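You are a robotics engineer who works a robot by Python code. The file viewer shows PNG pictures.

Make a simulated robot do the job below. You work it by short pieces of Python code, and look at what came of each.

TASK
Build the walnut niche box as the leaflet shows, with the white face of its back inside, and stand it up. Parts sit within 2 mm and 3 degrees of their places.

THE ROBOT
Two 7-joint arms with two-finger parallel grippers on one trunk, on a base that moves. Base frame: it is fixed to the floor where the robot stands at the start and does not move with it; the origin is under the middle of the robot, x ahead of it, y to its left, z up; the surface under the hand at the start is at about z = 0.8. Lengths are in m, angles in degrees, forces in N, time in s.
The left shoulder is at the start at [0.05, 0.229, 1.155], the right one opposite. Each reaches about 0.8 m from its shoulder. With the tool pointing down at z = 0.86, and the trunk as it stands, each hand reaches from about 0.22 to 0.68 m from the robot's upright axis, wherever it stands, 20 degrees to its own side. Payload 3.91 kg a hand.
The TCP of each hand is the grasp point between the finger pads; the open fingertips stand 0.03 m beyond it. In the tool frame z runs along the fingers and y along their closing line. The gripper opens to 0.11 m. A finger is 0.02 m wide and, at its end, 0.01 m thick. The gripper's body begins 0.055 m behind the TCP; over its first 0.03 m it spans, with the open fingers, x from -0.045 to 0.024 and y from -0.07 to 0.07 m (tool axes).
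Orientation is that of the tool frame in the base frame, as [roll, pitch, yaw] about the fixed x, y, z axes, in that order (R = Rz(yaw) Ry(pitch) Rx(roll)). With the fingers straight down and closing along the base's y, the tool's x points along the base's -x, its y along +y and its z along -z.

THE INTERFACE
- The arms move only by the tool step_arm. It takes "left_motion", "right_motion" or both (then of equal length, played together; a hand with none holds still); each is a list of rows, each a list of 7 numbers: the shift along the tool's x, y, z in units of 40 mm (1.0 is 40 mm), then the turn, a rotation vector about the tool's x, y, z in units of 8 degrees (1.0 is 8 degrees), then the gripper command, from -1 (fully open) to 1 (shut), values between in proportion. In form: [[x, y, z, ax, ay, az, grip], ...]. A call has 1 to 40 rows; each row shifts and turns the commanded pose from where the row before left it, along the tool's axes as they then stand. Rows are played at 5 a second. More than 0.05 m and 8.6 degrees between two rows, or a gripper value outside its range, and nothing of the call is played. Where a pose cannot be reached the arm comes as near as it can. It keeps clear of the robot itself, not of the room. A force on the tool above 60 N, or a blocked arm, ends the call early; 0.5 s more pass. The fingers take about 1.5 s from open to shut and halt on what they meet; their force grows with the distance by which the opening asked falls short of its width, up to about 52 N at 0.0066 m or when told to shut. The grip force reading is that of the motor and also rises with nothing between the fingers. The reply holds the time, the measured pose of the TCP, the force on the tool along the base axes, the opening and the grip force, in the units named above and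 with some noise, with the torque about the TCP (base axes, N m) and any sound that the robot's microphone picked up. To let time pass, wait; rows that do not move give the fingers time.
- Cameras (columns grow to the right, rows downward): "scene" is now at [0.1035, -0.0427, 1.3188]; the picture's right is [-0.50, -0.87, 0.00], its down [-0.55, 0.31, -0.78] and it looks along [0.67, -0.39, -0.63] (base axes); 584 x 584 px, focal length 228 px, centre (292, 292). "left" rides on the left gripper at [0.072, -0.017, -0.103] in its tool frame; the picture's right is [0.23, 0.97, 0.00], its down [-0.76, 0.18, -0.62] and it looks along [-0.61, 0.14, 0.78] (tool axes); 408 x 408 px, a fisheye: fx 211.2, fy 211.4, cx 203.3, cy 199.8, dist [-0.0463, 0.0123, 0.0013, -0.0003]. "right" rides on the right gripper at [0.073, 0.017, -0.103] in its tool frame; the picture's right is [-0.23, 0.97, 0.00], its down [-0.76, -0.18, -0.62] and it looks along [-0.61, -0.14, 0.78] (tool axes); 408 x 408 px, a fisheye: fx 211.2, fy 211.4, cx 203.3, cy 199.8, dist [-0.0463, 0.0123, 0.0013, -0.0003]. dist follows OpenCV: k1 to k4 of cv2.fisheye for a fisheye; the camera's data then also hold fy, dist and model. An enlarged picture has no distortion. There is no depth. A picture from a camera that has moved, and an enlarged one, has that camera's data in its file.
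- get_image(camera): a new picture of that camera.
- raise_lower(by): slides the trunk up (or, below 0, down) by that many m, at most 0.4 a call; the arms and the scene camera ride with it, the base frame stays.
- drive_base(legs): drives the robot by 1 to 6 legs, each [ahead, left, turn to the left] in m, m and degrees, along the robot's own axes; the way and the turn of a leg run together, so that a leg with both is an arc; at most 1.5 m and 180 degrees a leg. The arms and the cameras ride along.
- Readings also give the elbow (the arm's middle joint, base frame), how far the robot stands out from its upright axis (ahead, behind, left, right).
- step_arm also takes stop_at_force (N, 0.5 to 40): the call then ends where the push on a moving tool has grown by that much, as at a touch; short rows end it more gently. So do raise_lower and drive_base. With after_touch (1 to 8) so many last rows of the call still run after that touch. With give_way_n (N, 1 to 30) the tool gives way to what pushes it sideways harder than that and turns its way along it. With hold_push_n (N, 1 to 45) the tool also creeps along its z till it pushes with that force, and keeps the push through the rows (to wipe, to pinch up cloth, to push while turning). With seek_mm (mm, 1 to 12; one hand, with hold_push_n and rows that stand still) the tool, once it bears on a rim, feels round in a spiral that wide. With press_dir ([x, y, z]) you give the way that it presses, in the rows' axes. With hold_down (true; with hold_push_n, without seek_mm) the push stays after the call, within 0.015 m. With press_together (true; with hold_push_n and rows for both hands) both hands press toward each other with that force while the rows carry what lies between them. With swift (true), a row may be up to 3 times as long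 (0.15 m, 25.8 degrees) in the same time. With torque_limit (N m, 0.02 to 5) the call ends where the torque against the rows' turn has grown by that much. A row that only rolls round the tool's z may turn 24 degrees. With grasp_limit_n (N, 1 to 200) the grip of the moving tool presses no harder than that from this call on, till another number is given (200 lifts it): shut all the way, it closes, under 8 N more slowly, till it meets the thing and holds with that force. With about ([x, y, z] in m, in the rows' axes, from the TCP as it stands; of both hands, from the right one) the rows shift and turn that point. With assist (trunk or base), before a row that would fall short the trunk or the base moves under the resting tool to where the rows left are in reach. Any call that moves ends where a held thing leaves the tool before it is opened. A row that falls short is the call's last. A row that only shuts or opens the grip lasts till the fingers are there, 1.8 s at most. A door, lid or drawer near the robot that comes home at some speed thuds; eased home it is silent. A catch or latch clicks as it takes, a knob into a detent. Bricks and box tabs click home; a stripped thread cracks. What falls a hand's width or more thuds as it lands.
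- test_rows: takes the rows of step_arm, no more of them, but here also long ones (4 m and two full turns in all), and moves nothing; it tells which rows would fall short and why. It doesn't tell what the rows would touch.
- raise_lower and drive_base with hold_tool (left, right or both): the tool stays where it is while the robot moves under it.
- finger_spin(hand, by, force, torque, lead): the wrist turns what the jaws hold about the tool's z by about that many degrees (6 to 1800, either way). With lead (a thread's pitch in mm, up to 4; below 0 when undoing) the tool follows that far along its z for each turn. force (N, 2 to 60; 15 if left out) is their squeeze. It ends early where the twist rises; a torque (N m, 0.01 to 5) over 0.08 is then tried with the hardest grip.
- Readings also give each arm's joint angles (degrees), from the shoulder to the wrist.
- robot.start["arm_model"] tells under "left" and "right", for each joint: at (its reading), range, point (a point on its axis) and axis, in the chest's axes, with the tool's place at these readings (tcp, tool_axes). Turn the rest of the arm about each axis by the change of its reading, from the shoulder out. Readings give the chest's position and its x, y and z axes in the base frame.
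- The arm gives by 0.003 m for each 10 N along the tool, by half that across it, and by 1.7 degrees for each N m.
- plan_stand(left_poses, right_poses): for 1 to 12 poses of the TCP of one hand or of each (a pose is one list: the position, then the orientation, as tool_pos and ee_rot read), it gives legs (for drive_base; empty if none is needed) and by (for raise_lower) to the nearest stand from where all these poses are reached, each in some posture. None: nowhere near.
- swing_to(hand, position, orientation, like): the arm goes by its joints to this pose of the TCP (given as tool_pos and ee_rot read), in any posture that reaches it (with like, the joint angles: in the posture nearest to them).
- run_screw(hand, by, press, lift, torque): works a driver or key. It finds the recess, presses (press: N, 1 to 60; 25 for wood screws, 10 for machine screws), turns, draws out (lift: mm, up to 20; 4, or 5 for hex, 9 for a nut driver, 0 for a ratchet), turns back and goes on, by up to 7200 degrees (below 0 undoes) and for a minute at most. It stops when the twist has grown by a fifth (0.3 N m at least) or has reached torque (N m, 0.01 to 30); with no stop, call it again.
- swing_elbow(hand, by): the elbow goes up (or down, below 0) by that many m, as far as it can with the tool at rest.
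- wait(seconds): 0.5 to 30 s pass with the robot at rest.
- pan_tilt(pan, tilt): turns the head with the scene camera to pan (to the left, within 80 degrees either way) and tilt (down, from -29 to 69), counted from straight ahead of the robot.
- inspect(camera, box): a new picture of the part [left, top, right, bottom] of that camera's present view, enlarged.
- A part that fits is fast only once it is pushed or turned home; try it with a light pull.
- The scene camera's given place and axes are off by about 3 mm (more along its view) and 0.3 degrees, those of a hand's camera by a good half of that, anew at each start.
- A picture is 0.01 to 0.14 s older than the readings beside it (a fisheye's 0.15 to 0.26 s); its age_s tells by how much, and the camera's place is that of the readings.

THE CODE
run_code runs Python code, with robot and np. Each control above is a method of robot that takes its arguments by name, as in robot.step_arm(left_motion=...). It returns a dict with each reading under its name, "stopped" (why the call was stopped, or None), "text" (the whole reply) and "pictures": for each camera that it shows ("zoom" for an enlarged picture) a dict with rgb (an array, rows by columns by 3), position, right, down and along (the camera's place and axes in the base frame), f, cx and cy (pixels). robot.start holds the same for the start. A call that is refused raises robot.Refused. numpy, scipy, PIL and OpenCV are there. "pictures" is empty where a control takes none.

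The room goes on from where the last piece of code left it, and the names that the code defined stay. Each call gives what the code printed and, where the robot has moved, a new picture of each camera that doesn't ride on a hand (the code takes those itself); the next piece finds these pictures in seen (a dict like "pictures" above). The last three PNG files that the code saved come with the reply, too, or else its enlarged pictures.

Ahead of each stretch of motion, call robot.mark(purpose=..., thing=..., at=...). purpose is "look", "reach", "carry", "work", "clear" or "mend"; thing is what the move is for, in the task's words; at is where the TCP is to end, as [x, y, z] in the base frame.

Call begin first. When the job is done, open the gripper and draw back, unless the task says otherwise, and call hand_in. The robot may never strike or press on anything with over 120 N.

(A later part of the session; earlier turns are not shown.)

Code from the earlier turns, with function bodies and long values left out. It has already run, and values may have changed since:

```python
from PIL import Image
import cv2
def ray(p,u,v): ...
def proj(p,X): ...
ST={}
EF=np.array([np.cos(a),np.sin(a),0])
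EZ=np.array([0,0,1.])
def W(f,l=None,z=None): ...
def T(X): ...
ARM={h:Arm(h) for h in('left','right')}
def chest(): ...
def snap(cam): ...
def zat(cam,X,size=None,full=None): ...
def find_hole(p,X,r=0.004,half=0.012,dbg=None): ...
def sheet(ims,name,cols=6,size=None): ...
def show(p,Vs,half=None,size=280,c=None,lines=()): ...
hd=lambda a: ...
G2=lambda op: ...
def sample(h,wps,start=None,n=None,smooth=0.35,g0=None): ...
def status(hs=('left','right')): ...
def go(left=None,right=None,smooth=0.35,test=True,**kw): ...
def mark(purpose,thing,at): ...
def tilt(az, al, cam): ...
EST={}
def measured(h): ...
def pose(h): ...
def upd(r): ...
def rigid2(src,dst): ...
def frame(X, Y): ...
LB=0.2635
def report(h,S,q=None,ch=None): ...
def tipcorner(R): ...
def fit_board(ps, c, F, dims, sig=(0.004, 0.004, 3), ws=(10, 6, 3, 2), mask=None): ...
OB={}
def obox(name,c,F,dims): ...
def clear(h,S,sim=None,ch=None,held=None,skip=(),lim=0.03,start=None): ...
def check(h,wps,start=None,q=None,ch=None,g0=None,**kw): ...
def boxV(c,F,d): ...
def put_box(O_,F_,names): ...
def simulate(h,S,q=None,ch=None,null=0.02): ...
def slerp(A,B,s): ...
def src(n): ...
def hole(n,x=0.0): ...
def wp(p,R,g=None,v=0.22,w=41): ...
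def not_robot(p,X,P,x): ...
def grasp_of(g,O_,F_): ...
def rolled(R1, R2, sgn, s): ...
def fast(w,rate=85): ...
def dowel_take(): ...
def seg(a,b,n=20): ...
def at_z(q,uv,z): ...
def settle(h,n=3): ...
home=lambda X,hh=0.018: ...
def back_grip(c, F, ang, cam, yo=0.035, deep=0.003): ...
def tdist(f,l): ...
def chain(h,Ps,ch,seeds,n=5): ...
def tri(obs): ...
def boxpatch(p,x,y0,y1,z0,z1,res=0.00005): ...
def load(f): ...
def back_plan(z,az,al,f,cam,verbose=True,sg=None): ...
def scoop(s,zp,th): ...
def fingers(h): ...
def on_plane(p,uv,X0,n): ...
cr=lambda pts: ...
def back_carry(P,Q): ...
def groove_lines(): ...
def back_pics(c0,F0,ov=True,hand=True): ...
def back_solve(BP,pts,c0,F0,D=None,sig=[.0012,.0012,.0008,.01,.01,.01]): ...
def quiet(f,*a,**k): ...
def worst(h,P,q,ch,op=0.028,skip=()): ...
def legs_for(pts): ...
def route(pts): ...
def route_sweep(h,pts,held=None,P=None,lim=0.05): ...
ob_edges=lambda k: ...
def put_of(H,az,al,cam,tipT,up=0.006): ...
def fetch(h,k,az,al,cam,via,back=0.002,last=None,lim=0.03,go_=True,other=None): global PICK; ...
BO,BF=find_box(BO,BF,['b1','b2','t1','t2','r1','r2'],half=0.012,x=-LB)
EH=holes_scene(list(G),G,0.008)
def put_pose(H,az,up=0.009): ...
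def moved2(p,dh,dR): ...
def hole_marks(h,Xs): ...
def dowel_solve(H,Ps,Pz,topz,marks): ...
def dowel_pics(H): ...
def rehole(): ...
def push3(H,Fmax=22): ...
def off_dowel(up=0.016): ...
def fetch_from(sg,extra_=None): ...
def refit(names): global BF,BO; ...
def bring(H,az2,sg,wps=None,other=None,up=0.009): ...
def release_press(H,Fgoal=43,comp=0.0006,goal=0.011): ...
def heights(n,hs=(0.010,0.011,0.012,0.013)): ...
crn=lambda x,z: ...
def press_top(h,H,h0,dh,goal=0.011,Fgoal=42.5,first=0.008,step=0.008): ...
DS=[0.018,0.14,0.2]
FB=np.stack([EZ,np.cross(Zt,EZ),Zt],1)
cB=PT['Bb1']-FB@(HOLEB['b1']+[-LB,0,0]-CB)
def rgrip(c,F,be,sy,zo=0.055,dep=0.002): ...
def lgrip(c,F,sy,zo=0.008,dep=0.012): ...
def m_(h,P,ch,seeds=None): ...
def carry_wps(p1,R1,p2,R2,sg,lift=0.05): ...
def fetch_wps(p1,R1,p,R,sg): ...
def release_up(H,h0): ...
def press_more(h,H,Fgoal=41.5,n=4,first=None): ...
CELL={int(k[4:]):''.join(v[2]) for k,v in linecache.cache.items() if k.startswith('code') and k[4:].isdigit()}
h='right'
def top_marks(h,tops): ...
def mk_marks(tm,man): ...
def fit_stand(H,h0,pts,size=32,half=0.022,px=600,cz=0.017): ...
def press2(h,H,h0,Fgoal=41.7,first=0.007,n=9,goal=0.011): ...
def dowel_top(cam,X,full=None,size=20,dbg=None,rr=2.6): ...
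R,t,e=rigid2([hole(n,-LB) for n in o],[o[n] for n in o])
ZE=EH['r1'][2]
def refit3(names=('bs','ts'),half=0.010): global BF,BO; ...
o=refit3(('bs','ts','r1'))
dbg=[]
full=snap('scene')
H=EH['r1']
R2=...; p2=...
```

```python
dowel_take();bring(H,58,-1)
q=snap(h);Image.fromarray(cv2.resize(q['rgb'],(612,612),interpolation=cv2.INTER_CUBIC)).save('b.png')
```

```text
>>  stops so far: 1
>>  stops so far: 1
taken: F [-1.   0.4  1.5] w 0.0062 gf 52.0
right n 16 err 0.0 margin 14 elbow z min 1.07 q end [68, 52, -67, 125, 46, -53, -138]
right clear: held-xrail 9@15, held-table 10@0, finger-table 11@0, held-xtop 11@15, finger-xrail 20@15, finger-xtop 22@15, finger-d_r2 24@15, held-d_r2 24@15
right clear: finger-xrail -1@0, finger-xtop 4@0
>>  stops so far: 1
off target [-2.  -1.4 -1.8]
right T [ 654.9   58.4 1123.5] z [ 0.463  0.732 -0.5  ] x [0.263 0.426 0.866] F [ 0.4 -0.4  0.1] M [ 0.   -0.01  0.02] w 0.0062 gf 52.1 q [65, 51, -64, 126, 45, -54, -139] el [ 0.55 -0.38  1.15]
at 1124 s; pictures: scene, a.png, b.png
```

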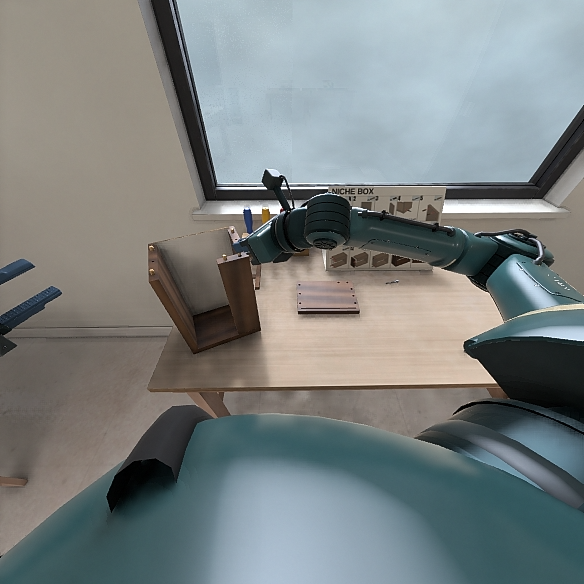

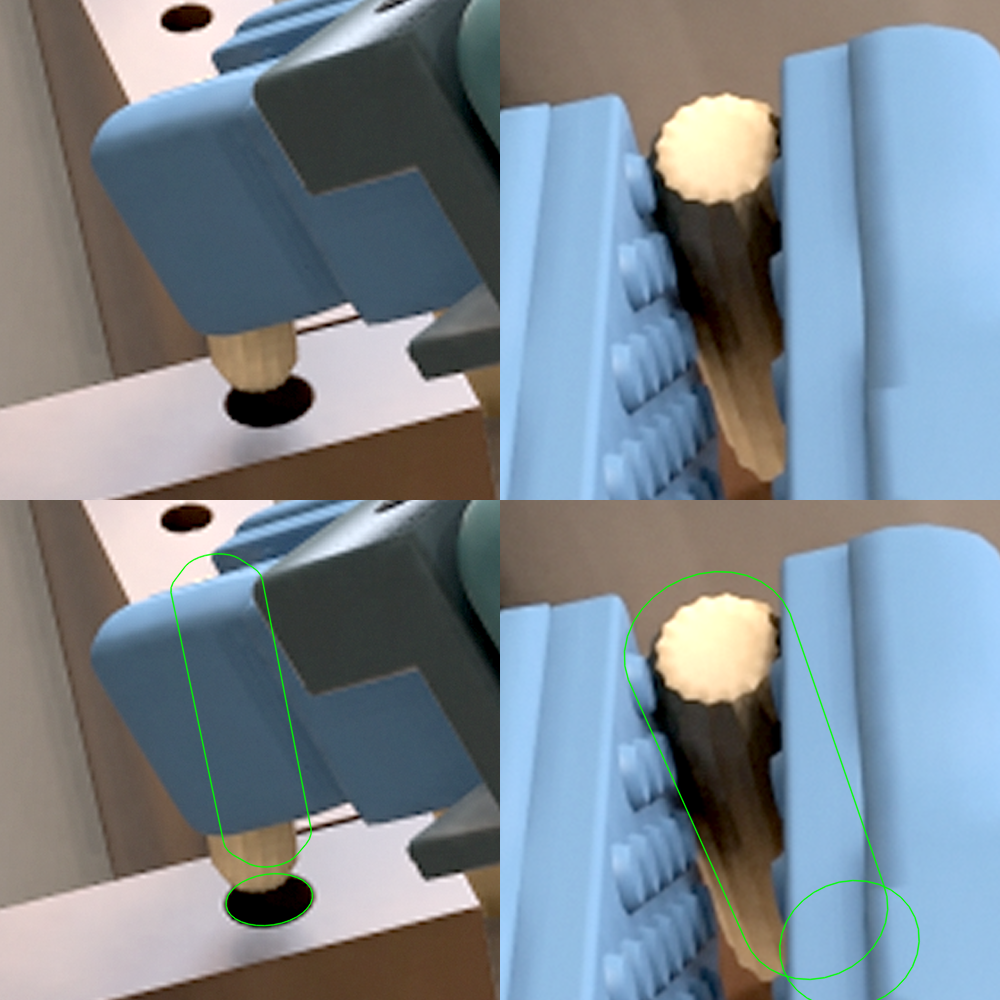

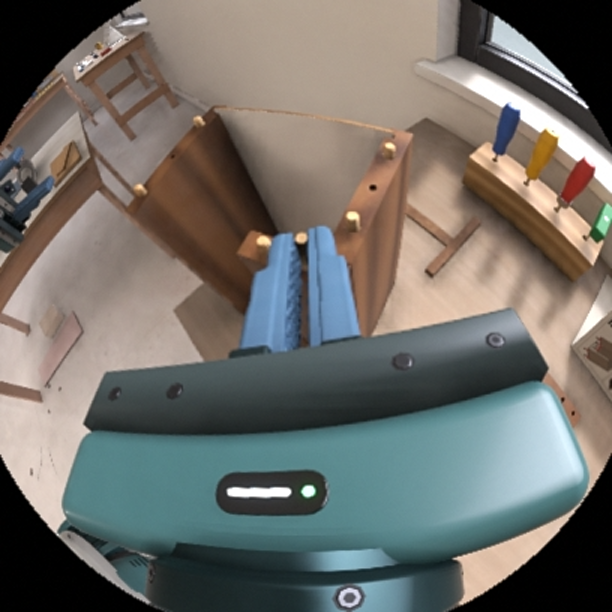

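```python
fz=snap(h);X=o['ts'];q=zat(h,X,size=40,full=fz);dbg=[];h_=find_hole(q,X,r=0.0025,half=0.009,dbg=dbg);print(h_['r'],h_['rms'],np.round(T(h_['X']-X)*1000,2));marks=[(X,q,h_['uv'],'ts')]
fs=snap('scene');X=EH['r2']+0.0111*EZ;qs,us=dowel_top('scene',X,fs,dbg=dbg);qh,uh=dowel_top(h,X,fz,size=30,dbg=dbg);Xs=at_z(qs,us,X[2]);print(np.round(T(Xs-X)*1000,2),np.round(T(at_z(qh,uh,X[2])-Xs)*1000,2))
sheet([cv2.resize(d,(400,400)) for d in dbg],'a.png')
marks.append((Xs,qh,uh,'r2'))
ims=dowel_solve(H,[(210,340),(213,360),(225,379),(243,391),(265,392),(286,380),(297,358),(297,335)],[(190,330),(208,385),(228,440),(245,468),(266,481)],(217,148),marks);sheet(ims,'b.png',cols=2)
```

```text
0.002621180555555555 2.8654353830739157e-05 [ 0.05 -0.21  0.  ]
[-0.09  0.13  0.  ] [ 0.58 -0.44  0.  ]
hand [-0.75  0.13  0.04] [ 0.13 -0.19 -0.16] in hand [-1.71  0.2   1.26] axis [-0.027  0.03  -0.999] rms 0.73 tip-H [-3.11 -0.32  5.22] +- [0.31 0.11 0.24]
at 1124 s; pictures: a.png, b.png
```

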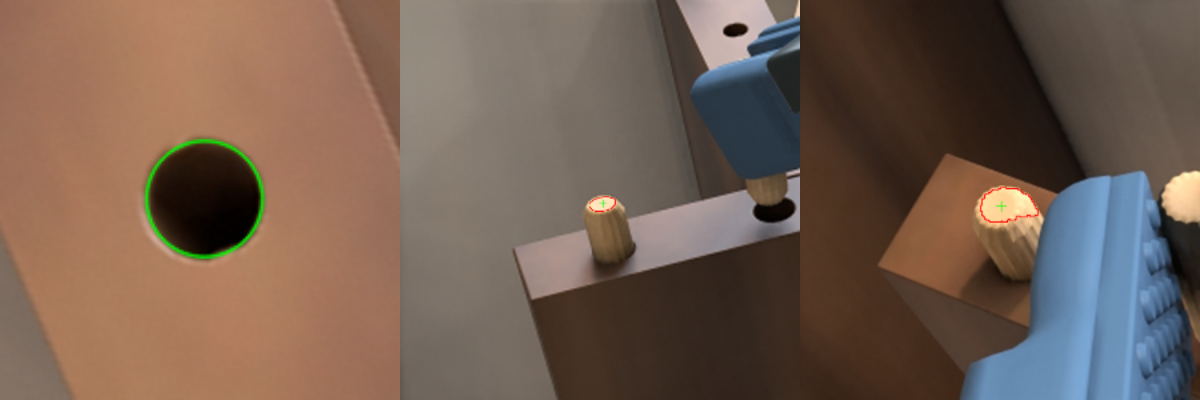

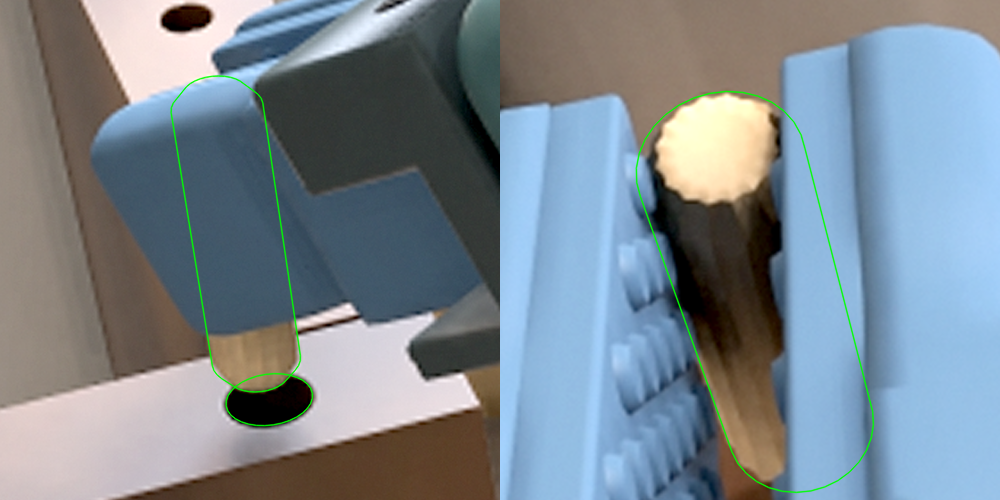

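```python
marks[1]=(Xs,qh,(np.array([202.,204])+0.5)*qh['rgb'].shape[0]/400-0.5,'r2')
ims=dowel_solve(H,[(210,340),(213,360),(225,379),(243,391),(265,392),(286,380),(297,358),(297,335)],[(190,330),(208,385),(228,440),(245,468),(266,481)],(217,148),marks)
ok=push3(H);print(ok)
cmdP=pose(h);EST[h]=measured(h);ims=dowel_pics(H);EST[h]=cmdP;sheet([ims[0],ims[2],ims[1]],'a.png',cols=3)
```

```text
hand [-0.28  0.2  -0.45] [ 0.09 -0.2  -0.01] in hand [-1.61  0.22  1.07] axis [-0.025  0.034 -0.999] rms 0.65 tip-H [-2.7  -0.19  4.91] +- [0.3  0.11 0.24]
free length 13.1
>>  stops so far: 1
F [-0.9 -1.3  5.7] at [ 0.2 -0.2 -4.8] cmd [ 0.  0. -7.]
>>  stops so far: 1
F [-0.7 -2.5 10.7] at [-0.2 -1.2 -9. ] cmd [  0.   0. -13.]
>>  stops so far: 1
F [-3.4 -9.  12.2] at [ -1.3  -1.3 -13.6] cmd [ -0.1  -0.5 -19. ]
True
at 1128 s; pictures: scene, a.png
```

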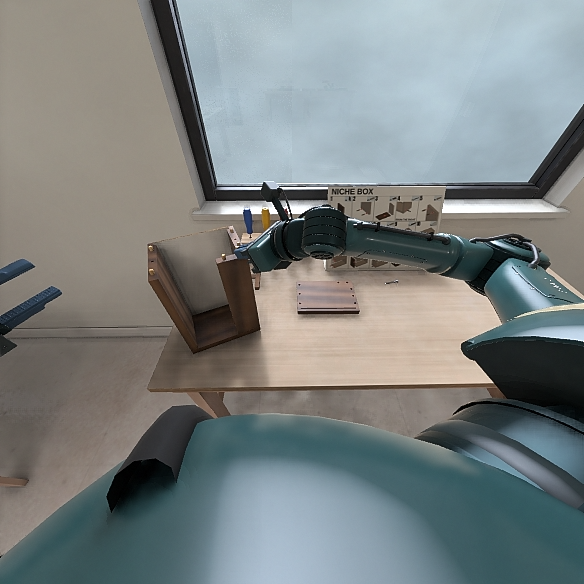

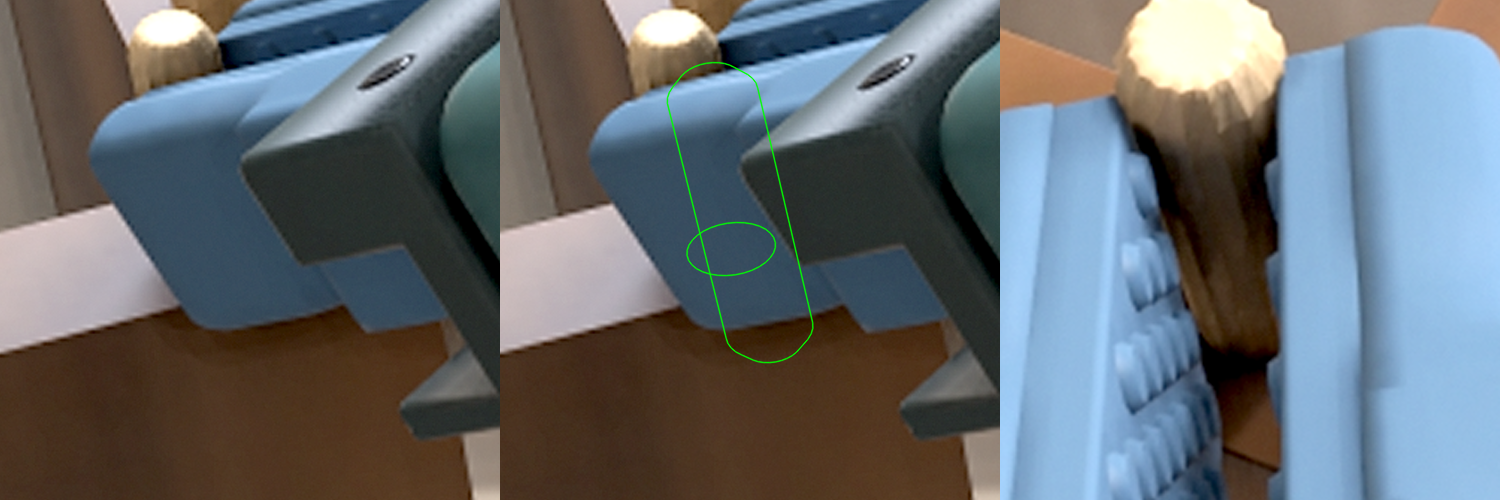

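```python
release_up(H,0.0258);o=refit3(('bs','ts'))
```

```text
>>  stops so far: 1
too few ['bs']
at 1130 s; pictures: scene, a.png
```

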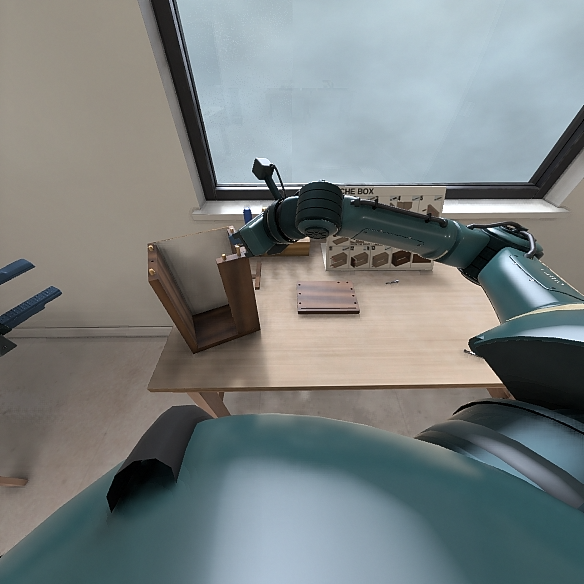

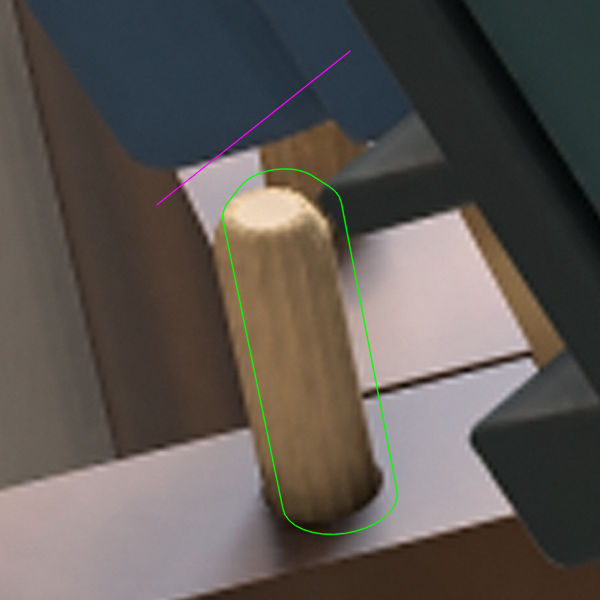

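```python
H2,h0=fit_stand(H,0.024,[(214,240),(228,202),(255,186),(292,188),(322,208),(335,260),(352,350),(372,440),(381,480),(365,510),(325,528),(285,522),(262,480),(245,400),(228,320)])
EH['r1']=H=H2;press2(h,H-0.0013*hd(58),h0)
```

```text
shift [ 0.82  1.31 23.97] rms 0.63
>>  stops so far: 1
F [ 1.6 -0.9  8.6] contact at [ 0.5 -0.9 23.1]
>>  stops so far: 1
F [-0.3 -0.3 16.4] contact at [-0.8  0.8 20.9]
>>  stops so far: 1
F [-2.1 -4.1 23. ] contact at [-1.4 -1.  15.2]
>>  stops so far: 1
F [-6.4 -9.2 18.2] contact at [-3.3 -3.1  7.6]
at 1135 s; pictures: scene, a.png
```

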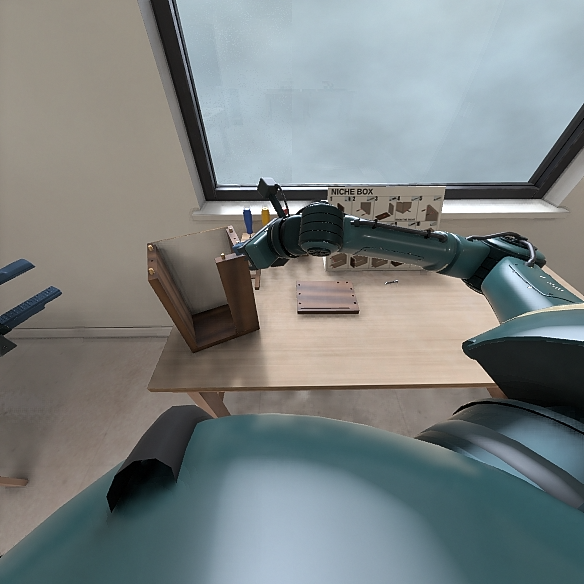

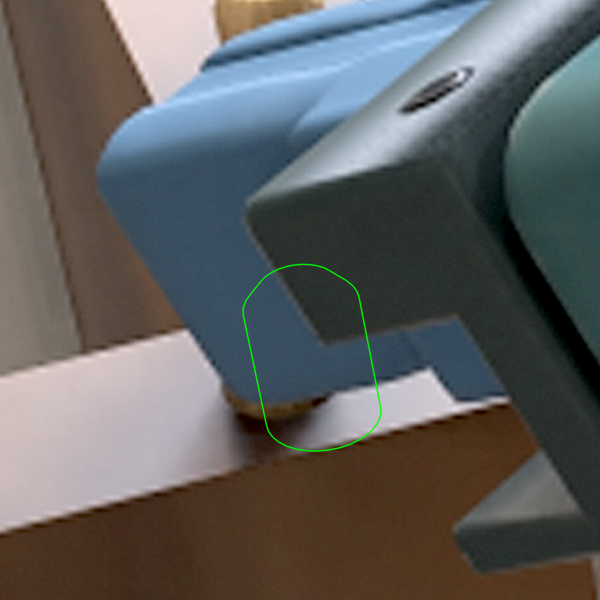

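```python
pc,R=pose(h);cp=np.array([-np.sign(R[2,0])*0.0098,0,0.0287]);dh=PICK['sol'][0];pT=H-R@cp-dh;print(np.round(T(pc-pT)*1000,1))
mark('mend','dowel',pT+0.026*EZ)
go(right=[wp(pT+0.008*EZ-0.005*hd(58),R,v=0.04),wp(pT+0.02*EZ-0.003*hd(58),R,v=0.04),wp(pT+0.026*EZ,R,v=0.04)],smooth=0.15,loaded=True,test=False);upd(robot.wait(seconds=0.5));settle(h);status([h])
p1,R1=pose(h);ps=zat('scene',H+0.015*EZ,size=32);crn=lambda x,z:seg(p1+dh+R1@[x,-0.01,z],p1+dh+R1@[x,0.01,z])
sheet([show(ps,[home(H,0.019)],half=0.022*ps['f']/np.linalg.norm(H-ps['position']),size=600,c=proj(ps,H+0.017*EZ)[0],lines=[crn(-0.01,0.03),crn(0.01,0.03)])],'a.png')
q=zat(h,H+0.02*EZ,size=70);Image.fromarray(show(q,[home(H,0.019)])).save('b.png')
```

```text
[-0.7 -1.7 -5.5]
>>  stops so far: 1
right T [ 661.6   69.2 1132.7] z [ 0.473  0.718 -0.511] x [0.24  0.453 0.859] F [-0.1  0.2  0.1] M [-0.03 -0.01  0.03] w 0.0001 gf 38.3 q [68, 49, -65, 123, 46, -57, -140] el [ 0.56 -0.36  1.16]
at 1137 s; pictures: scene, a.png, b.png
```

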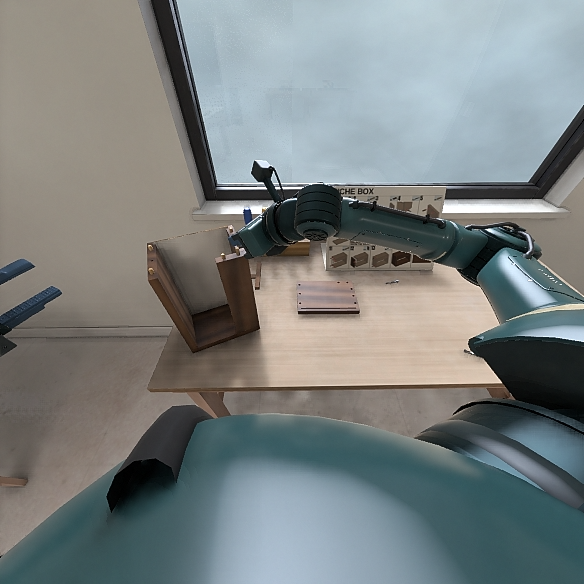

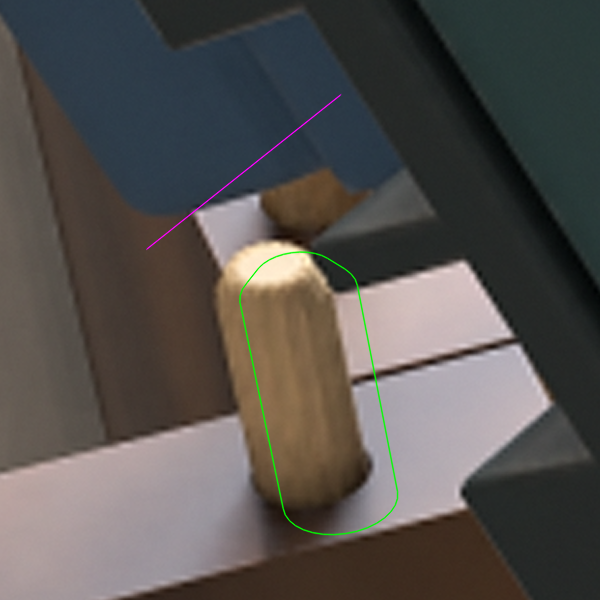

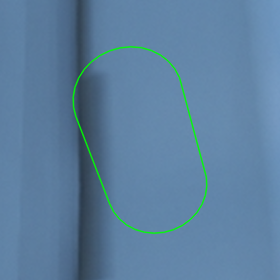

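```python
H2,h0=fit_stand(H,0.018,[(216,292),(230,256),(258,240),(295,243),(323,265),(338,320),(354,400),(370,462),(355,492),(315,510),(275,505),(252,470),(238,400),(226,340)])
EH['r1']=H=H2;press2(h,H+0.0001*hd(58),h0,first=0.016)
```

```text
shift [ 2.89  2.47 18.07] rms 0.8
>>  stops so far: 1
F [-2.1 -0.9 23.7] contact at [-1.7  1.2 16.9]
>>  stops so far: 1
F [-0.9  1.4 30.5] contact at [-2.   0.9 14.6]
>>  stops so far: 1
F [ 0.2  0.2 36.9] contact at [-0.9  1.4 12.3]
>>  stops so far: 1
F [-1.6  0.3 43.7] contact at [-1.8 -0.4  9.2]
at 1141 s; pictures: scene, a.png
```

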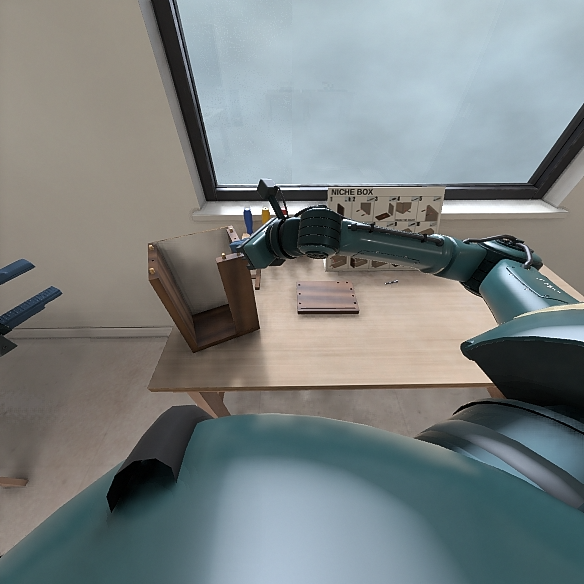

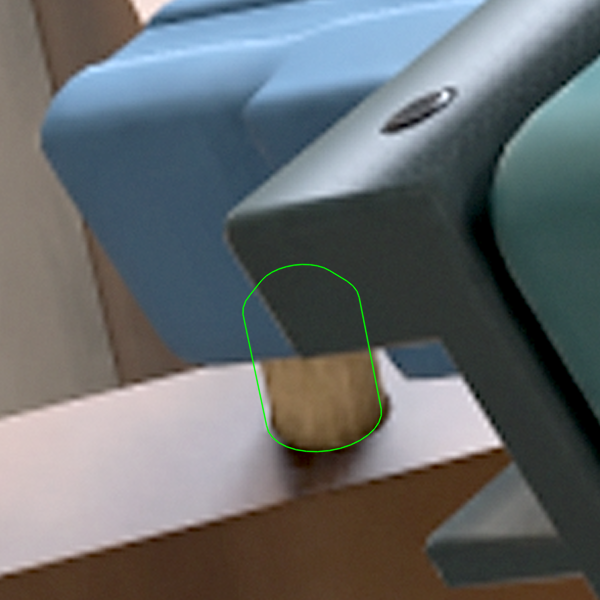

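```python
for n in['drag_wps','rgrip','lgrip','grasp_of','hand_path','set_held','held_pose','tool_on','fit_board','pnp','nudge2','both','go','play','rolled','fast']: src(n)
print(CELL[344][1200:])
p=zat('scene',cB,size=110);Image.fromarray(show(p,[boxV(cB,FB,DS)],size=900,half=p['rgb'].shape[0]/2,c=[p['rgb'].shape[0]/2]*2)).save('a.png')
```

```text
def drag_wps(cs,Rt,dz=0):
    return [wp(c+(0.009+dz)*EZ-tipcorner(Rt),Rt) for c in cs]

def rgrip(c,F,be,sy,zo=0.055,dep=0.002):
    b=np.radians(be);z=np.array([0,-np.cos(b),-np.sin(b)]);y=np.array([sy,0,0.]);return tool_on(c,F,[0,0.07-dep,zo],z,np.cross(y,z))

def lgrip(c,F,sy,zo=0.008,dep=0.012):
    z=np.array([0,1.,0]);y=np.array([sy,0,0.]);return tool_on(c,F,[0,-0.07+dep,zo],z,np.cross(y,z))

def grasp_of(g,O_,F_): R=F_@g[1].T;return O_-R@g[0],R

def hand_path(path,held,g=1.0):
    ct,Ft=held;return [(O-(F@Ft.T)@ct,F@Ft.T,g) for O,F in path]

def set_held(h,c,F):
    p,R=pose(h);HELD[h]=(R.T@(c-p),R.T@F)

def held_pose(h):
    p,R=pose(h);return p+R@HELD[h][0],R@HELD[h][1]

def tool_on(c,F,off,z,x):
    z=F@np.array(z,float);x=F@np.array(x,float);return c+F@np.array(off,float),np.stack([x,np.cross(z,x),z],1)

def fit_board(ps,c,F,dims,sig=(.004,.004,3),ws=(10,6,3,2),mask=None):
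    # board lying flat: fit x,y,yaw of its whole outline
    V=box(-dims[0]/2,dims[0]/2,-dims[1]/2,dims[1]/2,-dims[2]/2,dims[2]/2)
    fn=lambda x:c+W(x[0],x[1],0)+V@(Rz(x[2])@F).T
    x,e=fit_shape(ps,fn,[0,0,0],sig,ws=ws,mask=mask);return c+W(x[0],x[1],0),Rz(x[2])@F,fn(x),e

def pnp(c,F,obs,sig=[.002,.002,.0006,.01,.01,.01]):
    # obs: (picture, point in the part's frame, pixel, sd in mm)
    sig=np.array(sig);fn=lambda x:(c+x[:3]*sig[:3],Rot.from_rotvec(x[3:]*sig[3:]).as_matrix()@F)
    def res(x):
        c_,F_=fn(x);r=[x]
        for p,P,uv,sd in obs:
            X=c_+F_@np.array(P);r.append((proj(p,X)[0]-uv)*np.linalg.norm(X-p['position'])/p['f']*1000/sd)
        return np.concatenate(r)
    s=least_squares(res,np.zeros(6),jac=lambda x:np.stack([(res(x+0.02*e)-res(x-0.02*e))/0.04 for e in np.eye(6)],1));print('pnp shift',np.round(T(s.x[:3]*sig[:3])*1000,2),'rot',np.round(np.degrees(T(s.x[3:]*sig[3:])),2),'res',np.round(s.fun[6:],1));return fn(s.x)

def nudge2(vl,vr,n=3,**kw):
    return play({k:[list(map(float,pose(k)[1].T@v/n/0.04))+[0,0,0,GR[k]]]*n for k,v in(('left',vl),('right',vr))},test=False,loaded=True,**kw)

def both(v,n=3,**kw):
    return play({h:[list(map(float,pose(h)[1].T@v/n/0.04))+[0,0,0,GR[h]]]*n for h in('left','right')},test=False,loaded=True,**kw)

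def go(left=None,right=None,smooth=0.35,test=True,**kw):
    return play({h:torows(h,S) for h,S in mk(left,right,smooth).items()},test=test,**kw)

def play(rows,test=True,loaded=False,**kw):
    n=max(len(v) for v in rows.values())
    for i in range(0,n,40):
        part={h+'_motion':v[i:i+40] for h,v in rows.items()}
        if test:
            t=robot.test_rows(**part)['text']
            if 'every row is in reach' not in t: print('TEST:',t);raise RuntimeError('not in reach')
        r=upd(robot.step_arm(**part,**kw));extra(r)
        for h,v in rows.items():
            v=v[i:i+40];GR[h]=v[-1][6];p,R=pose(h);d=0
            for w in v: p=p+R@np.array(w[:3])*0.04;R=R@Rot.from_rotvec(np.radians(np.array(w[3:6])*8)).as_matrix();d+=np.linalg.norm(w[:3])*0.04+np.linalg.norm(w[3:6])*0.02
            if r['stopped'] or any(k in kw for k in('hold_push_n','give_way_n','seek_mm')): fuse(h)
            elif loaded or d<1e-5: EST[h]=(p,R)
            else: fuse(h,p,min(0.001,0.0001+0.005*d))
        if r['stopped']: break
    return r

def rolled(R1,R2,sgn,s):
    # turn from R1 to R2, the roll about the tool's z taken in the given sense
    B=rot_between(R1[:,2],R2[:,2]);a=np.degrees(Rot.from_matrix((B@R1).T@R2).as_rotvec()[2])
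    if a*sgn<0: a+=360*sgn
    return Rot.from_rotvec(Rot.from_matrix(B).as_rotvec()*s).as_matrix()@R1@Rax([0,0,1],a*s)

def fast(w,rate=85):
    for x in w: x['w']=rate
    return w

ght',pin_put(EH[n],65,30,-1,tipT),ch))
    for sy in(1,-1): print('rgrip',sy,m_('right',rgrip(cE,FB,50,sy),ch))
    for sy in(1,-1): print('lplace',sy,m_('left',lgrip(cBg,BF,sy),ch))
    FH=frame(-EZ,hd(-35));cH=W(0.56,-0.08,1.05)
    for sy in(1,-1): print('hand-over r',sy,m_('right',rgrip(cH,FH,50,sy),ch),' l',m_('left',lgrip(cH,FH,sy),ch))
at 1141 s; pictures: a.png
```

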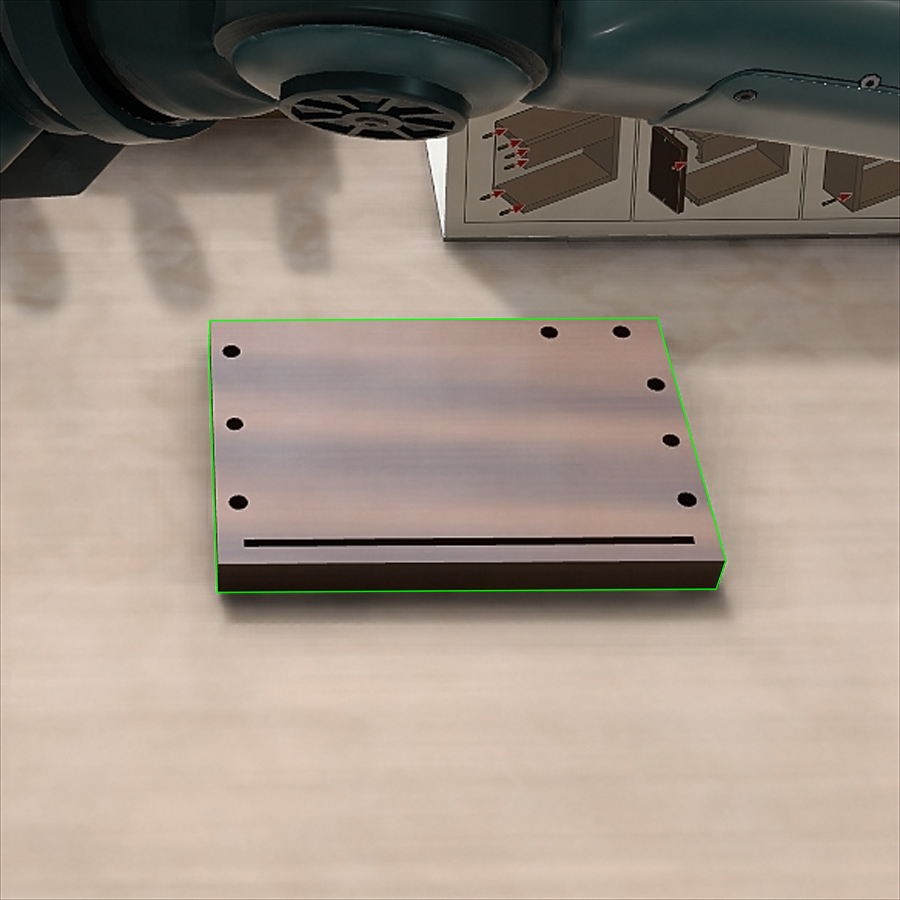

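```python
for k in sorted(CELL):
    s_=CELL[k]
    if 'drag_wps' in s_ and 'src(' not in s_ and ('go(' in s_ or 'play(' in s_): print('#',k);print(s_[:1500])
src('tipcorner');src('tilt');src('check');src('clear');print({k:(np.round(T(v[0]),3).tolist(),np.round(v[2]*2,3).tolist()) for k,v in OB.items()})
```

```text
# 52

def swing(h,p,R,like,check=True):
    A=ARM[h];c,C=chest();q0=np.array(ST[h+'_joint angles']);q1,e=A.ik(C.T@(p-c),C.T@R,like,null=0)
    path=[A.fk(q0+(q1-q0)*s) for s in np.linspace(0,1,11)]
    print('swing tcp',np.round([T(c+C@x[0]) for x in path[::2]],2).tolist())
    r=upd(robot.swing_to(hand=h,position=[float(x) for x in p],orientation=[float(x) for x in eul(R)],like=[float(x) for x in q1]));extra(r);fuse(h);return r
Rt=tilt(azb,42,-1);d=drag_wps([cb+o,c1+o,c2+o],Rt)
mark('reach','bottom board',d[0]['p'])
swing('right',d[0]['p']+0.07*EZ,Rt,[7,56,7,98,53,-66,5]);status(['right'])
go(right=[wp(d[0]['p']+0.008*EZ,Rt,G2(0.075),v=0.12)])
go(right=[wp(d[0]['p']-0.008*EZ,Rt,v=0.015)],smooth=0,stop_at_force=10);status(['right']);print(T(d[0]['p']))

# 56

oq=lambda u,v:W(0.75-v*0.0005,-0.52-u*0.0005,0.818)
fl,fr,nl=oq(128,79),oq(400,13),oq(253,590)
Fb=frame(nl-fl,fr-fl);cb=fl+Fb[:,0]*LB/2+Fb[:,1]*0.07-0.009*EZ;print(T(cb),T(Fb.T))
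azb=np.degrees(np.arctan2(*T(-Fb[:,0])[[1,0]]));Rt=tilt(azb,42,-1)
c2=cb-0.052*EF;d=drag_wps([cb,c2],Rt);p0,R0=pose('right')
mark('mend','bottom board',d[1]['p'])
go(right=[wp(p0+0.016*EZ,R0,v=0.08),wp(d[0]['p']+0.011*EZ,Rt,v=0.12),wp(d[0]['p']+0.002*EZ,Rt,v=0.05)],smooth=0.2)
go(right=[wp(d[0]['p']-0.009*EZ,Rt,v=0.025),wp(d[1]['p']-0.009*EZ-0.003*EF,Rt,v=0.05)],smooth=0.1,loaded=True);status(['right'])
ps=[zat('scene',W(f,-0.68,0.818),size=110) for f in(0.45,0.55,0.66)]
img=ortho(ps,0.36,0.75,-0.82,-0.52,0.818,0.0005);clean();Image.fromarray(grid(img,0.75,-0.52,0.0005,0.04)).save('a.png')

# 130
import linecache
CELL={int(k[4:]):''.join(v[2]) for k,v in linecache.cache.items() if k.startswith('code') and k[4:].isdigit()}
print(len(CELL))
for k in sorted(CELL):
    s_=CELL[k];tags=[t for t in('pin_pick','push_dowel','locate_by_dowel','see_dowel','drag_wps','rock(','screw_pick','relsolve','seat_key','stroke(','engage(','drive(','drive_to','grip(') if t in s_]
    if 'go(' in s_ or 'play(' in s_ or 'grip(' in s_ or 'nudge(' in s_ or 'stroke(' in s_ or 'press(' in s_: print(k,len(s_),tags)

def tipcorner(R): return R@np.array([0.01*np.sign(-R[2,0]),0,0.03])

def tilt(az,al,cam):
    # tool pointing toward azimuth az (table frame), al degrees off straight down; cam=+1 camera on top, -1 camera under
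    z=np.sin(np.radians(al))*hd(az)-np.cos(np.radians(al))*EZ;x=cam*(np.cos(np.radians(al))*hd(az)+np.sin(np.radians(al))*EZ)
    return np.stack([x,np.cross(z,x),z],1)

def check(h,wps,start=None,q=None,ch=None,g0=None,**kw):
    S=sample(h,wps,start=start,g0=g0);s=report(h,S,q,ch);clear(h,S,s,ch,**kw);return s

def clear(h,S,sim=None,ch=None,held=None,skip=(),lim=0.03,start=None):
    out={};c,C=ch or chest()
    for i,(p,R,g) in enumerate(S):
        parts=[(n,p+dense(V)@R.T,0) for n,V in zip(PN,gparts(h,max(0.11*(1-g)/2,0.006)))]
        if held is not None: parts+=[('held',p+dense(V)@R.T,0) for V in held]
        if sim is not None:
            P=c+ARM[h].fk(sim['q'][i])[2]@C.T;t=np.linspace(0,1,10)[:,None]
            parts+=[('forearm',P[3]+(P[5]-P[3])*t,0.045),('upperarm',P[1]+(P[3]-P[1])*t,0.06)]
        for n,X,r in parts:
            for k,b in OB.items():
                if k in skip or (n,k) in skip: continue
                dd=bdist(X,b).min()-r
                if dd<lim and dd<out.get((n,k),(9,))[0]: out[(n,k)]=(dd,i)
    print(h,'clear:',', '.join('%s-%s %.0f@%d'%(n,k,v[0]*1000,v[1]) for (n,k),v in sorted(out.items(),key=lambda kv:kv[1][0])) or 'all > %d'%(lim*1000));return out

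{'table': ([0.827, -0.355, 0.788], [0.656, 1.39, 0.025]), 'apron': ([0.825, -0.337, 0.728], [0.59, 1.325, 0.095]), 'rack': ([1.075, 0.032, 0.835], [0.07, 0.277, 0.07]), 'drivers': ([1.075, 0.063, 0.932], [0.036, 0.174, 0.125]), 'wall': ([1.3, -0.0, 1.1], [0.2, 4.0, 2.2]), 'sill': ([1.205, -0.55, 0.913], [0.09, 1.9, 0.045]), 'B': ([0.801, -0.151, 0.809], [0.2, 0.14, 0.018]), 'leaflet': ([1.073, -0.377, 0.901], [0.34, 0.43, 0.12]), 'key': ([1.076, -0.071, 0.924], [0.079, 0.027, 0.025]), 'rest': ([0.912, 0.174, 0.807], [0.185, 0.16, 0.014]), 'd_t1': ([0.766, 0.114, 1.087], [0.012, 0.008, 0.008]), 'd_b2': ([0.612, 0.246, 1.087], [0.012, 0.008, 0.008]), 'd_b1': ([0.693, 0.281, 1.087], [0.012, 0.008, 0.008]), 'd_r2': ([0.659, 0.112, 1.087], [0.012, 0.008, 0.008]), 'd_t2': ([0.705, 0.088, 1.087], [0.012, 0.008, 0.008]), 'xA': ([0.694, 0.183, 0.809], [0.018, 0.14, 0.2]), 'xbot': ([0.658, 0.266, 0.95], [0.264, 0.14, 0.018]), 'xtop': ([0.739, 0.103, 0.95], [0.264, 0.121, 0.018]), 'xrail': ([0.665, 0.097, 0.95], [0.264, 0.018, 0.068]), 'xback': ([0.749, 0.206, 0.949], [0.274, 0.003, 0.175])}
at 1141 s; pictures: none, as the robot has not moved
```

```python
for k in sorted(CELL):
    s_=CELL[k]
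    if ('tipcorner' in s_ or 'drag' in s_ or 'board' in s_) and 'src(' not in s_ and ('go(' in s_ or 'play(' in s_) and k>40: print('#',k,len(s_),[l for l in s_.split('\n') if 'mark(' in l][:1])
```

```text
# 52 758 ["mark('reach','bottom board',d[0]['p'])"]
# 53 365 ["mark('carry','bottom board',p0-0.06*EL)"]
# 55 602 ["mark('mend','bottom board',d[0]['p'])"]
# 56 777 ["mark('mend','bottom board',d[1]['p'])"]
# 58 687 ["mark('reach','bottom board',pg)"]
# 59 936 ["mark('reach','bottom board',pg)"]
# 60 793 ["mark('reach','bottom board',pL)"]
# 61 1158 ["mark('clear','bottom board',p1-0.11*R1[:,2])"]
# 62 990 ["mark('work','bottom board',pI)"]
# 75 441 ["mark('work','bottom board',p+0.02*EZ)"]
# 78 1314 ["p,R=pose('left');mark('clear','side and bottom',p)"]
# 79 487 ["mark('reach','bottom board',pf)"]
# 130 500 []
# 166 604 ["mark('reach','top board',d[0]['p'])"]
# 167 383 ["mark('work','top board',d[1]['p'])"]
# 169 735 ["mark('reach','top board',pg)"]
# 170 361 ["mark('carry','top board',pR)"]
# 171 807 ["mark('reach','top board',pL)"]
# 172 697 ["mark('carry','top board',pI-0.027*EZ)"]
# 173 768 ["mark('work','top board',pI)"]
# 267 727 ["p1,R1=pose(h);mark('reach','rail',pg)"]
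# 298 339 []
at 1141 s; pictures: none, as the robot has not moved
```

```python
obox('d_r1',EH['r1']+0.006*EZ,BF,[0.012,0.008,0.008]);h='right'
cB,FB,V,e=fit_board([zat('scene',cB,size=110)],cB,FB,DS,mask=not_robot,ws=(4,3,2));print(np.round(T(cB),4),np.round(T(FB.T),3).tolist(),e);obox('B',cB,FB,DS)
def hook(c,az,al,cam,gap=0.0):
    R=tilt(az,al,cam);u=hd(az);a=np.radians(al)
    # the finger's under face touches the board's far top edge; lowest corner 6 mm over the table
    return c+u*(0.07+gap+0.012*np.tan(a))+(0.006-0.009)*EZ-tipcorner(R),R
w0=off_dowel();q0=np.array(ST['right_joint angles'],float)
azB=np.degrees(np.arctan2(*T(-FB[:,1])[[1,0]]));print(azB)
cE=W(0.53,-0.17,0.809)
for cam in(1,-1):
  for al in(30,40):
    p,R=hook(cB,azB,al,cam,0.012);p2,R2=hook(cE,azB,al,cam);print('== cam',cam,'al',al)
    w=[w0]+fast([wp(w0['p']+0.015*EZ-0.05*hd(58),slerp(w0['R'],R,0.05) if cam>0 else rolled(w0['R'],R,1,0.05)),wp(p+0.15*EZ-0.04*EF,slerp(w0['R'],R,0.8) if cam>0 else rolled(w0['R'],R,1,0.8)),wp(p+0.04*EZ,R,G2(0.09))],80)+[wp(p,R,v=0.08),wp(p2,R2,v=0.1)]
    s=check(h,w,skip=('apron','B'),lim=0.02);print('    q at hook',np.round(s['q'][np.argmax([x[0]@EF for x in sample(h,w)])]).astype(int))
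for sy in(1,-1): print('rgrip',sy,m_('right',rgrip(cE,FB,50,sy),chest()))
```

```text
[ 0.8014 -0.1513  0.809 ] [[0.0, 0.0, 1.0], [-1.0, 0.001, 0.0], [-0.001, -1.0, 0.0]] 0.11690066054705184
-0.07910891504788709
== cam 1 al 30
right n 34 err 0.0 margin 15 elbow z min 1.1 q end [37, 65, -82, 124, 17, -72, -83]
right clear: finger-xrail -9@0, finger-xtop -7@0, finger-d_r1 -1@1, finger-table 6@33, finger-d_t2 7@0, finger-d_r2 11@0
    q at hook [  60   41  -75   61   49  -54 -129]
== cam 1 al 40
right n 34 err 0.0 margin 14 elbow z min 1.09 q end [28, 63, -79, 125, 0, -75, -78]
right clear: finger-xrail -9@0, finger-xtop -7@0, finger-d_r1 -1@1, finger-table 6@33, finger-d_t2 7@0, finger-d_r2 11@0
    q at hook [  55   44  -73   68   33  -50 -116]
== cam -1 al 30
right n 38 err 0.0 margin 13 elbow z min 1.0 q end [-5, 48, -30, 124, 9, -78, 68]
right clear: finger-xrail -9@0, finger-xtop -7@0, finger-d_r1 -1@1, finger-table 6@37, finger-d_t2 7@0, finger-d_r2 11@0
    q at hook [ 41  29 -29  60  24 -66  33]
== cam -1 al 40
right n 37 err 0.0 margin 13 elbow z min 0.97 q end [-16, 38, -21, 125, -8, -72, 62]
right clear: finger-xrail -9@0, finger-xtop -7@0, finger-d_r1 -1@1, finger-table 6@36, finger-d_t2 7@0, finger-d_r2 11@0
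    q at hook [ 33  26 -22  66  11 -57  35]
rgrip 1 42 [-15, 65, -72, 93, 58, 72, 68]
rgrip -1 23 [-43, 52, -28, 94, 33, 58, -97]
at 1141 s; pictures: 3440_zoom.png
```

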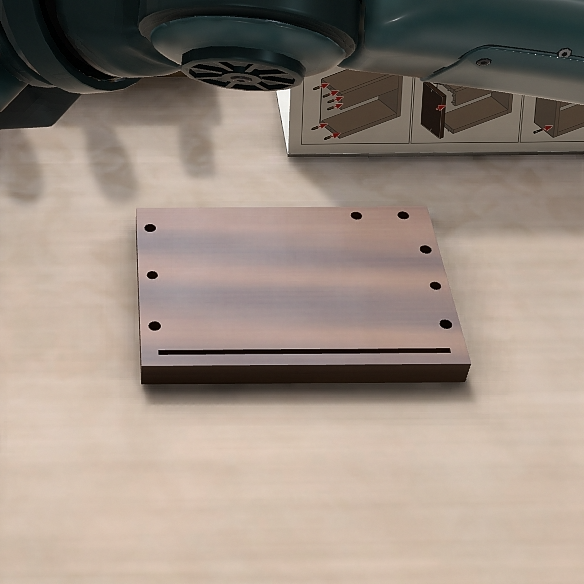

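```python
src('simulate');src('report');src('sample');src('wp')
def board_path(P0,P1,sgn,n=24,lift=0.17,axis=None):
    return None
res={}
for cam in(1,-1):
  for al in(40,):
    p,R=hook(cB,azB,al,cam,0.012);p2,R2=hook(cE,azB,al,cam)
    w=[w0]+fast([wp(w0['p']+0.015*EZ-0.05*hd(58),slerp(w0['R'],R,0.05) if cam>0 else rolled(w0['R'],R,1,0.05)),wp(p+0.15*EZ-0.04*EF,slerp(w0['R'],R,0.8) if cam>0 else rolled(w0['R'],R,1,0.8)),wp(p+0.04*EZ,R,G2(0.09))],80)+[wp(p,R,v=0.08),wp(p2,R2,v=0.1)]
    s=simulate(h,sample(h,w),q0,chest());q1=s['q'][-1]
    for sy in(1,-1):
      for be in(50,30):
        pg,Rg=rgrip(cE,FB,be,sy);pre=pg-0.075*Rg[:,2]
        w2=[wp(p2+0.035*EZ+0.004*EF,R2),wp(0.5*(p2+pre)+0.06*EZ,slerp(R2,Rg,0.5)),wp(pre+0.01*EZ,Rg,G2(0.045)),wp(pg,Rg)]
        print('cam',cam,'sy',sy,'be',be,end=' ');S=sample(h,w2,start=(p2,R2));s2=report(h,S,q1)
```

```text
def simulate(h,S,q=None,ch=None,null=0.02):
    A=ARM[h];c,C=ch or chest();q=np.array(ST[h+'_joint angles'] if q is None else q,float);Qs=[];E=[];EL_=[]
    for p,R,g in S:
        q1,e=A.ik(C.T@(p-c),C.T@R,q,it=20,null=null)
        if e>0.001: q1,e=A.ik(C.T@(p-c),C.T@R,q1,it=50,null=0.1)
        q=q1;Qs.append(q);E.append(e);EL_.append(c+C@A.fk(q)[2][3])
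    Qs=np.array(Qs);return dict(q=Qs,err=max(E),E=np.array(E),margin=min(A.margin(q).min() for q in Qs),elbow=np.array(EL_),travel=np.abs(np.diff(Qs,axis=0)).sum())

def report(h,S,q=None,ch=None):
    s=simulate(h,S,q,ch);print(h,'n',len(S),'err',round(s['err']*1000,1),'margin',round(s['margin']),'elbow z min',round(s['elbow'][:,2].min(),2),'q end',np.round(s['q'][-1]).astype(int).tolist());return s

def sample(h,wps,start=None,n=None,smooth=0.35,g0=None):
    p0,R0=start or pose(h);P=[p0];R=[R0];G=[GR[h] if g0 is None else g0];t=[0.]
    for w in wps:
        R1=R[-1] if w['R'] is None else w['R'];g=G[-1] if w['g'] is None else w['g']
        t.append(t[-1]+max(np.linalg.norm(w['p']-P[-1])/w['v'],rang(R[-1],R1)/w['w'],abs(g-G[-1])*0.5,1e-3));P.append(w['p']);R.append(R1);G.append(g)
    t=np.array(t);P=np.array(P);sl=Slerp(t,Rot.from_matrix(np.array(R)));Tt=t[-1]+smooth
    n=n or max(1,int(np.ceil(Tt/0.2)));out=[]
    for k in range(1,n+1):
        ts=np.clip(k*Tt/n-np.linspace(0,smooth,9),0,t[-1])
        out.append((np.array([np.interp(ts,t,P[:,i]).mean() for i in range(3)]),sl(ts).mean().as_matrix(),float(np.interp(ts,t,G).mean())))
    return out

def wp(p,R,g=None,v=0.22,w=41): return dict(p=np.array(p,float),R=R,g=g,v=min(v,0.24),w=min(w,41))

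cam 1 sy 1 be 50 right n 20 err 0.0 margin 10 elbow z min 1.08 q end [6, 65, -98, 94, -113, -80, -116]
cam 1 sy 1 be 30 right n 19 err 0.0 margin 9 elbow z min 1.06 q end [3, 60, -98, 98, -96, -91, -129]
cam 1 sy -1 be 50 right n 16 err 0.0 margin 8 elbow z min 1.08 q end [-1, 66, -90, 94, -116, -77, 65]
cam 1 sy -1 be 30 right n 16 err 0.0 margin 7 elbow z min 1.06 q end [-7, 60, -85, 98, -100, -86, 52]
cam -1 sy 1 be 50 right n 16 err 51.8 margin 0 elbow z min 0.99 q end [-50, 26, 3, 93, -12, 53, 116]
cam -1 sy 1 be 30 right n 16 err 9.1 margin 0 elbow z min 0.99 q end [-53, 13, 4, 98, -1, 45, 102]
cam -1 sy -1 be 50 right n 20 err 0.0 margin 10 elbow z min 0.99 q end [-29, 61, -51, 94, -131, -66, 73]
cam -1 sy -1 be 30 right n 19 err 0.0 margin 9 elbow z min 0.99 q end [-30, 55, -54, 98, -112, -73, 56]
at 1141 s; pictures: none, as the robot has not moved
```

```python
cam,al=1,40
p,R=hook(cB,azB,al,cam,0.012);p2,R2=hook(cE,azB,al,cam)
w=[w0]+fast([wp(w0['p']+0.015*EZ-0.05*hd(58),slerp(w0['R'],R,0.05)),wp(p+0.15*EZ-0.04*EF,slerp(w0['R'],R,0.8)),wp(p+0.04*EZ,R,G2(0.09))],80)+[wp(p,R,v=0.08),wp(p2,R2,v=0.1)]
q1=simulate(h,sample(h,w),q0,chest())['q'][-1];print(ARM['right'].rng.tolist())
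def flip_wps(pg,Rg,pR,RR,sg):
    at=lambda a,z,t:wp(np.r_[(pg*(1-a)+a*pR)[:2],z],rolled(Rg,RR,sg,t))
    return [wp(pg+0.05*EZ,Rg,v=0.12),wp(pg+0.11*EZ,rolled(Rg,RR,sg,0.06))]+fast([at(0.3,1.01,0.3),at(0.7,pR[2],0.7),wp(pR,RR)],60)
OBB=OB.pop('B')
for sy in(1,-1):
    pg,Rg=rgrip(cE,FB,50,sy);pre=pg-0.075*Rg[:,2]
    w2=[wp(p2+0.035*EZ+0.004*EF,R2),wp(0.5*(p2+pre)+0.06*EZ,slerp(R2,Rg,0.5)),wp(pre+0.01*EZ,Rg,G2(0.045)),wp(pg,Rg)];S=sample(h,w2,start=(p2,R2));s2=simulate(h,S,q1,chest());print(np.round(s2['q'][::4]).astype(int).tolist())
    HB=(Rg.T@(cE-pg),Rg.T@FB);VB=boxV(*HB,DS)
    for cH,azH in((W(0.56,-0.08,1.08),-25),(W(0.55,-0.06,1.10),-20)):
      FH=frame(-EZ,hd(azH));pR,RR=grasp_of(HB,cH,FH)
      for sg in(1,-1):
        print('sy',sy,'az',azH,'sg',sg,end=' ');s3=check(h,flip_wps(pg,Rg,pR,RR,sg),start=(pg,Rg),q=s2['q'][-1],g0=1.0,held=[VB],lim=0.04,skip=('apron','table'))
OB['B']=OBB
```

```text
[[-66.0, 170.0], [-23.0, 147.0], [-147.0, 147.0], [2.0, 144.0], [-164.0, 164.0], [-115.0, 115.0], [-172.0, 172.0]]
[[29, 64, -78, 127, 1, -76, -79], [23, 69, -87, 134, -28, -82, -87], [13, 73, -98, 129, -65, -85, -96], [5, 71, -102, 111, -94, -88, -103], [1, 68, -103, 93, -114, -90, -114]]
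sy 1 az -25 sg 1 right n 20 err 0.0 margin 0 elbow z min 1.09 q end [-45, 107, 4, 104, -157, -71, 134]
right clear: all > 40
sy 1 az -25 sg -1 right n 20 err 253.7 margin 0 elbow z min 1.09 q end [13, 79, -33, 97, -164, -76, -172]
right clear: all > 40
sy 1 az -20 sg 1 right n 21 err 0.0 margin 3 elbow z min 1.09 q end [-46, 116, 5, 105, -152, -74, 132]
right clear: all > 40
sy 1 az -20 sg -1 right n 21 err 237.7 margin 0 elbow z min 1.09 q end [37, 79, -55, 99, -164, -76, -172]
right clear: all > 40
[[29, 64, -78, 127, 1, -76, -79], [16, 84, -78, 136, -24, -50, -44], [2, 88, -89, 124, -91, -53, 27], [-5, 71, -93, 95, -117, -84, 62]]
sy -1 az -25 sg 1 right n 20 err 516.2 margin 0 elbow z min 1.09 q end [-61, 147, -46, 118, -104, -106, 172]
right clear: all > 40
sy -1 az -25 sg -1 right n 20 err 91.3 margin 0 elbow z min 1.09 q end [78, 86, -106, 103, -164, -68, -29]
right clear: all > 40
sy -1 az -20 sg 1 right n 21 err 526.9 margin 0 elbow z min 1.09 q end [-54, 147, -42, 120, -106, -100, 172]
right clear: all > 40
sy -1 az -20 sg -1 right n 21 err 0.0 margin 3 elbow z min 1.09 q end [-46, 116, 5, 105, -152, -74, -48]
right clear: all > 40
at 1141 s; pictures: none, as the robot has not moved
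```

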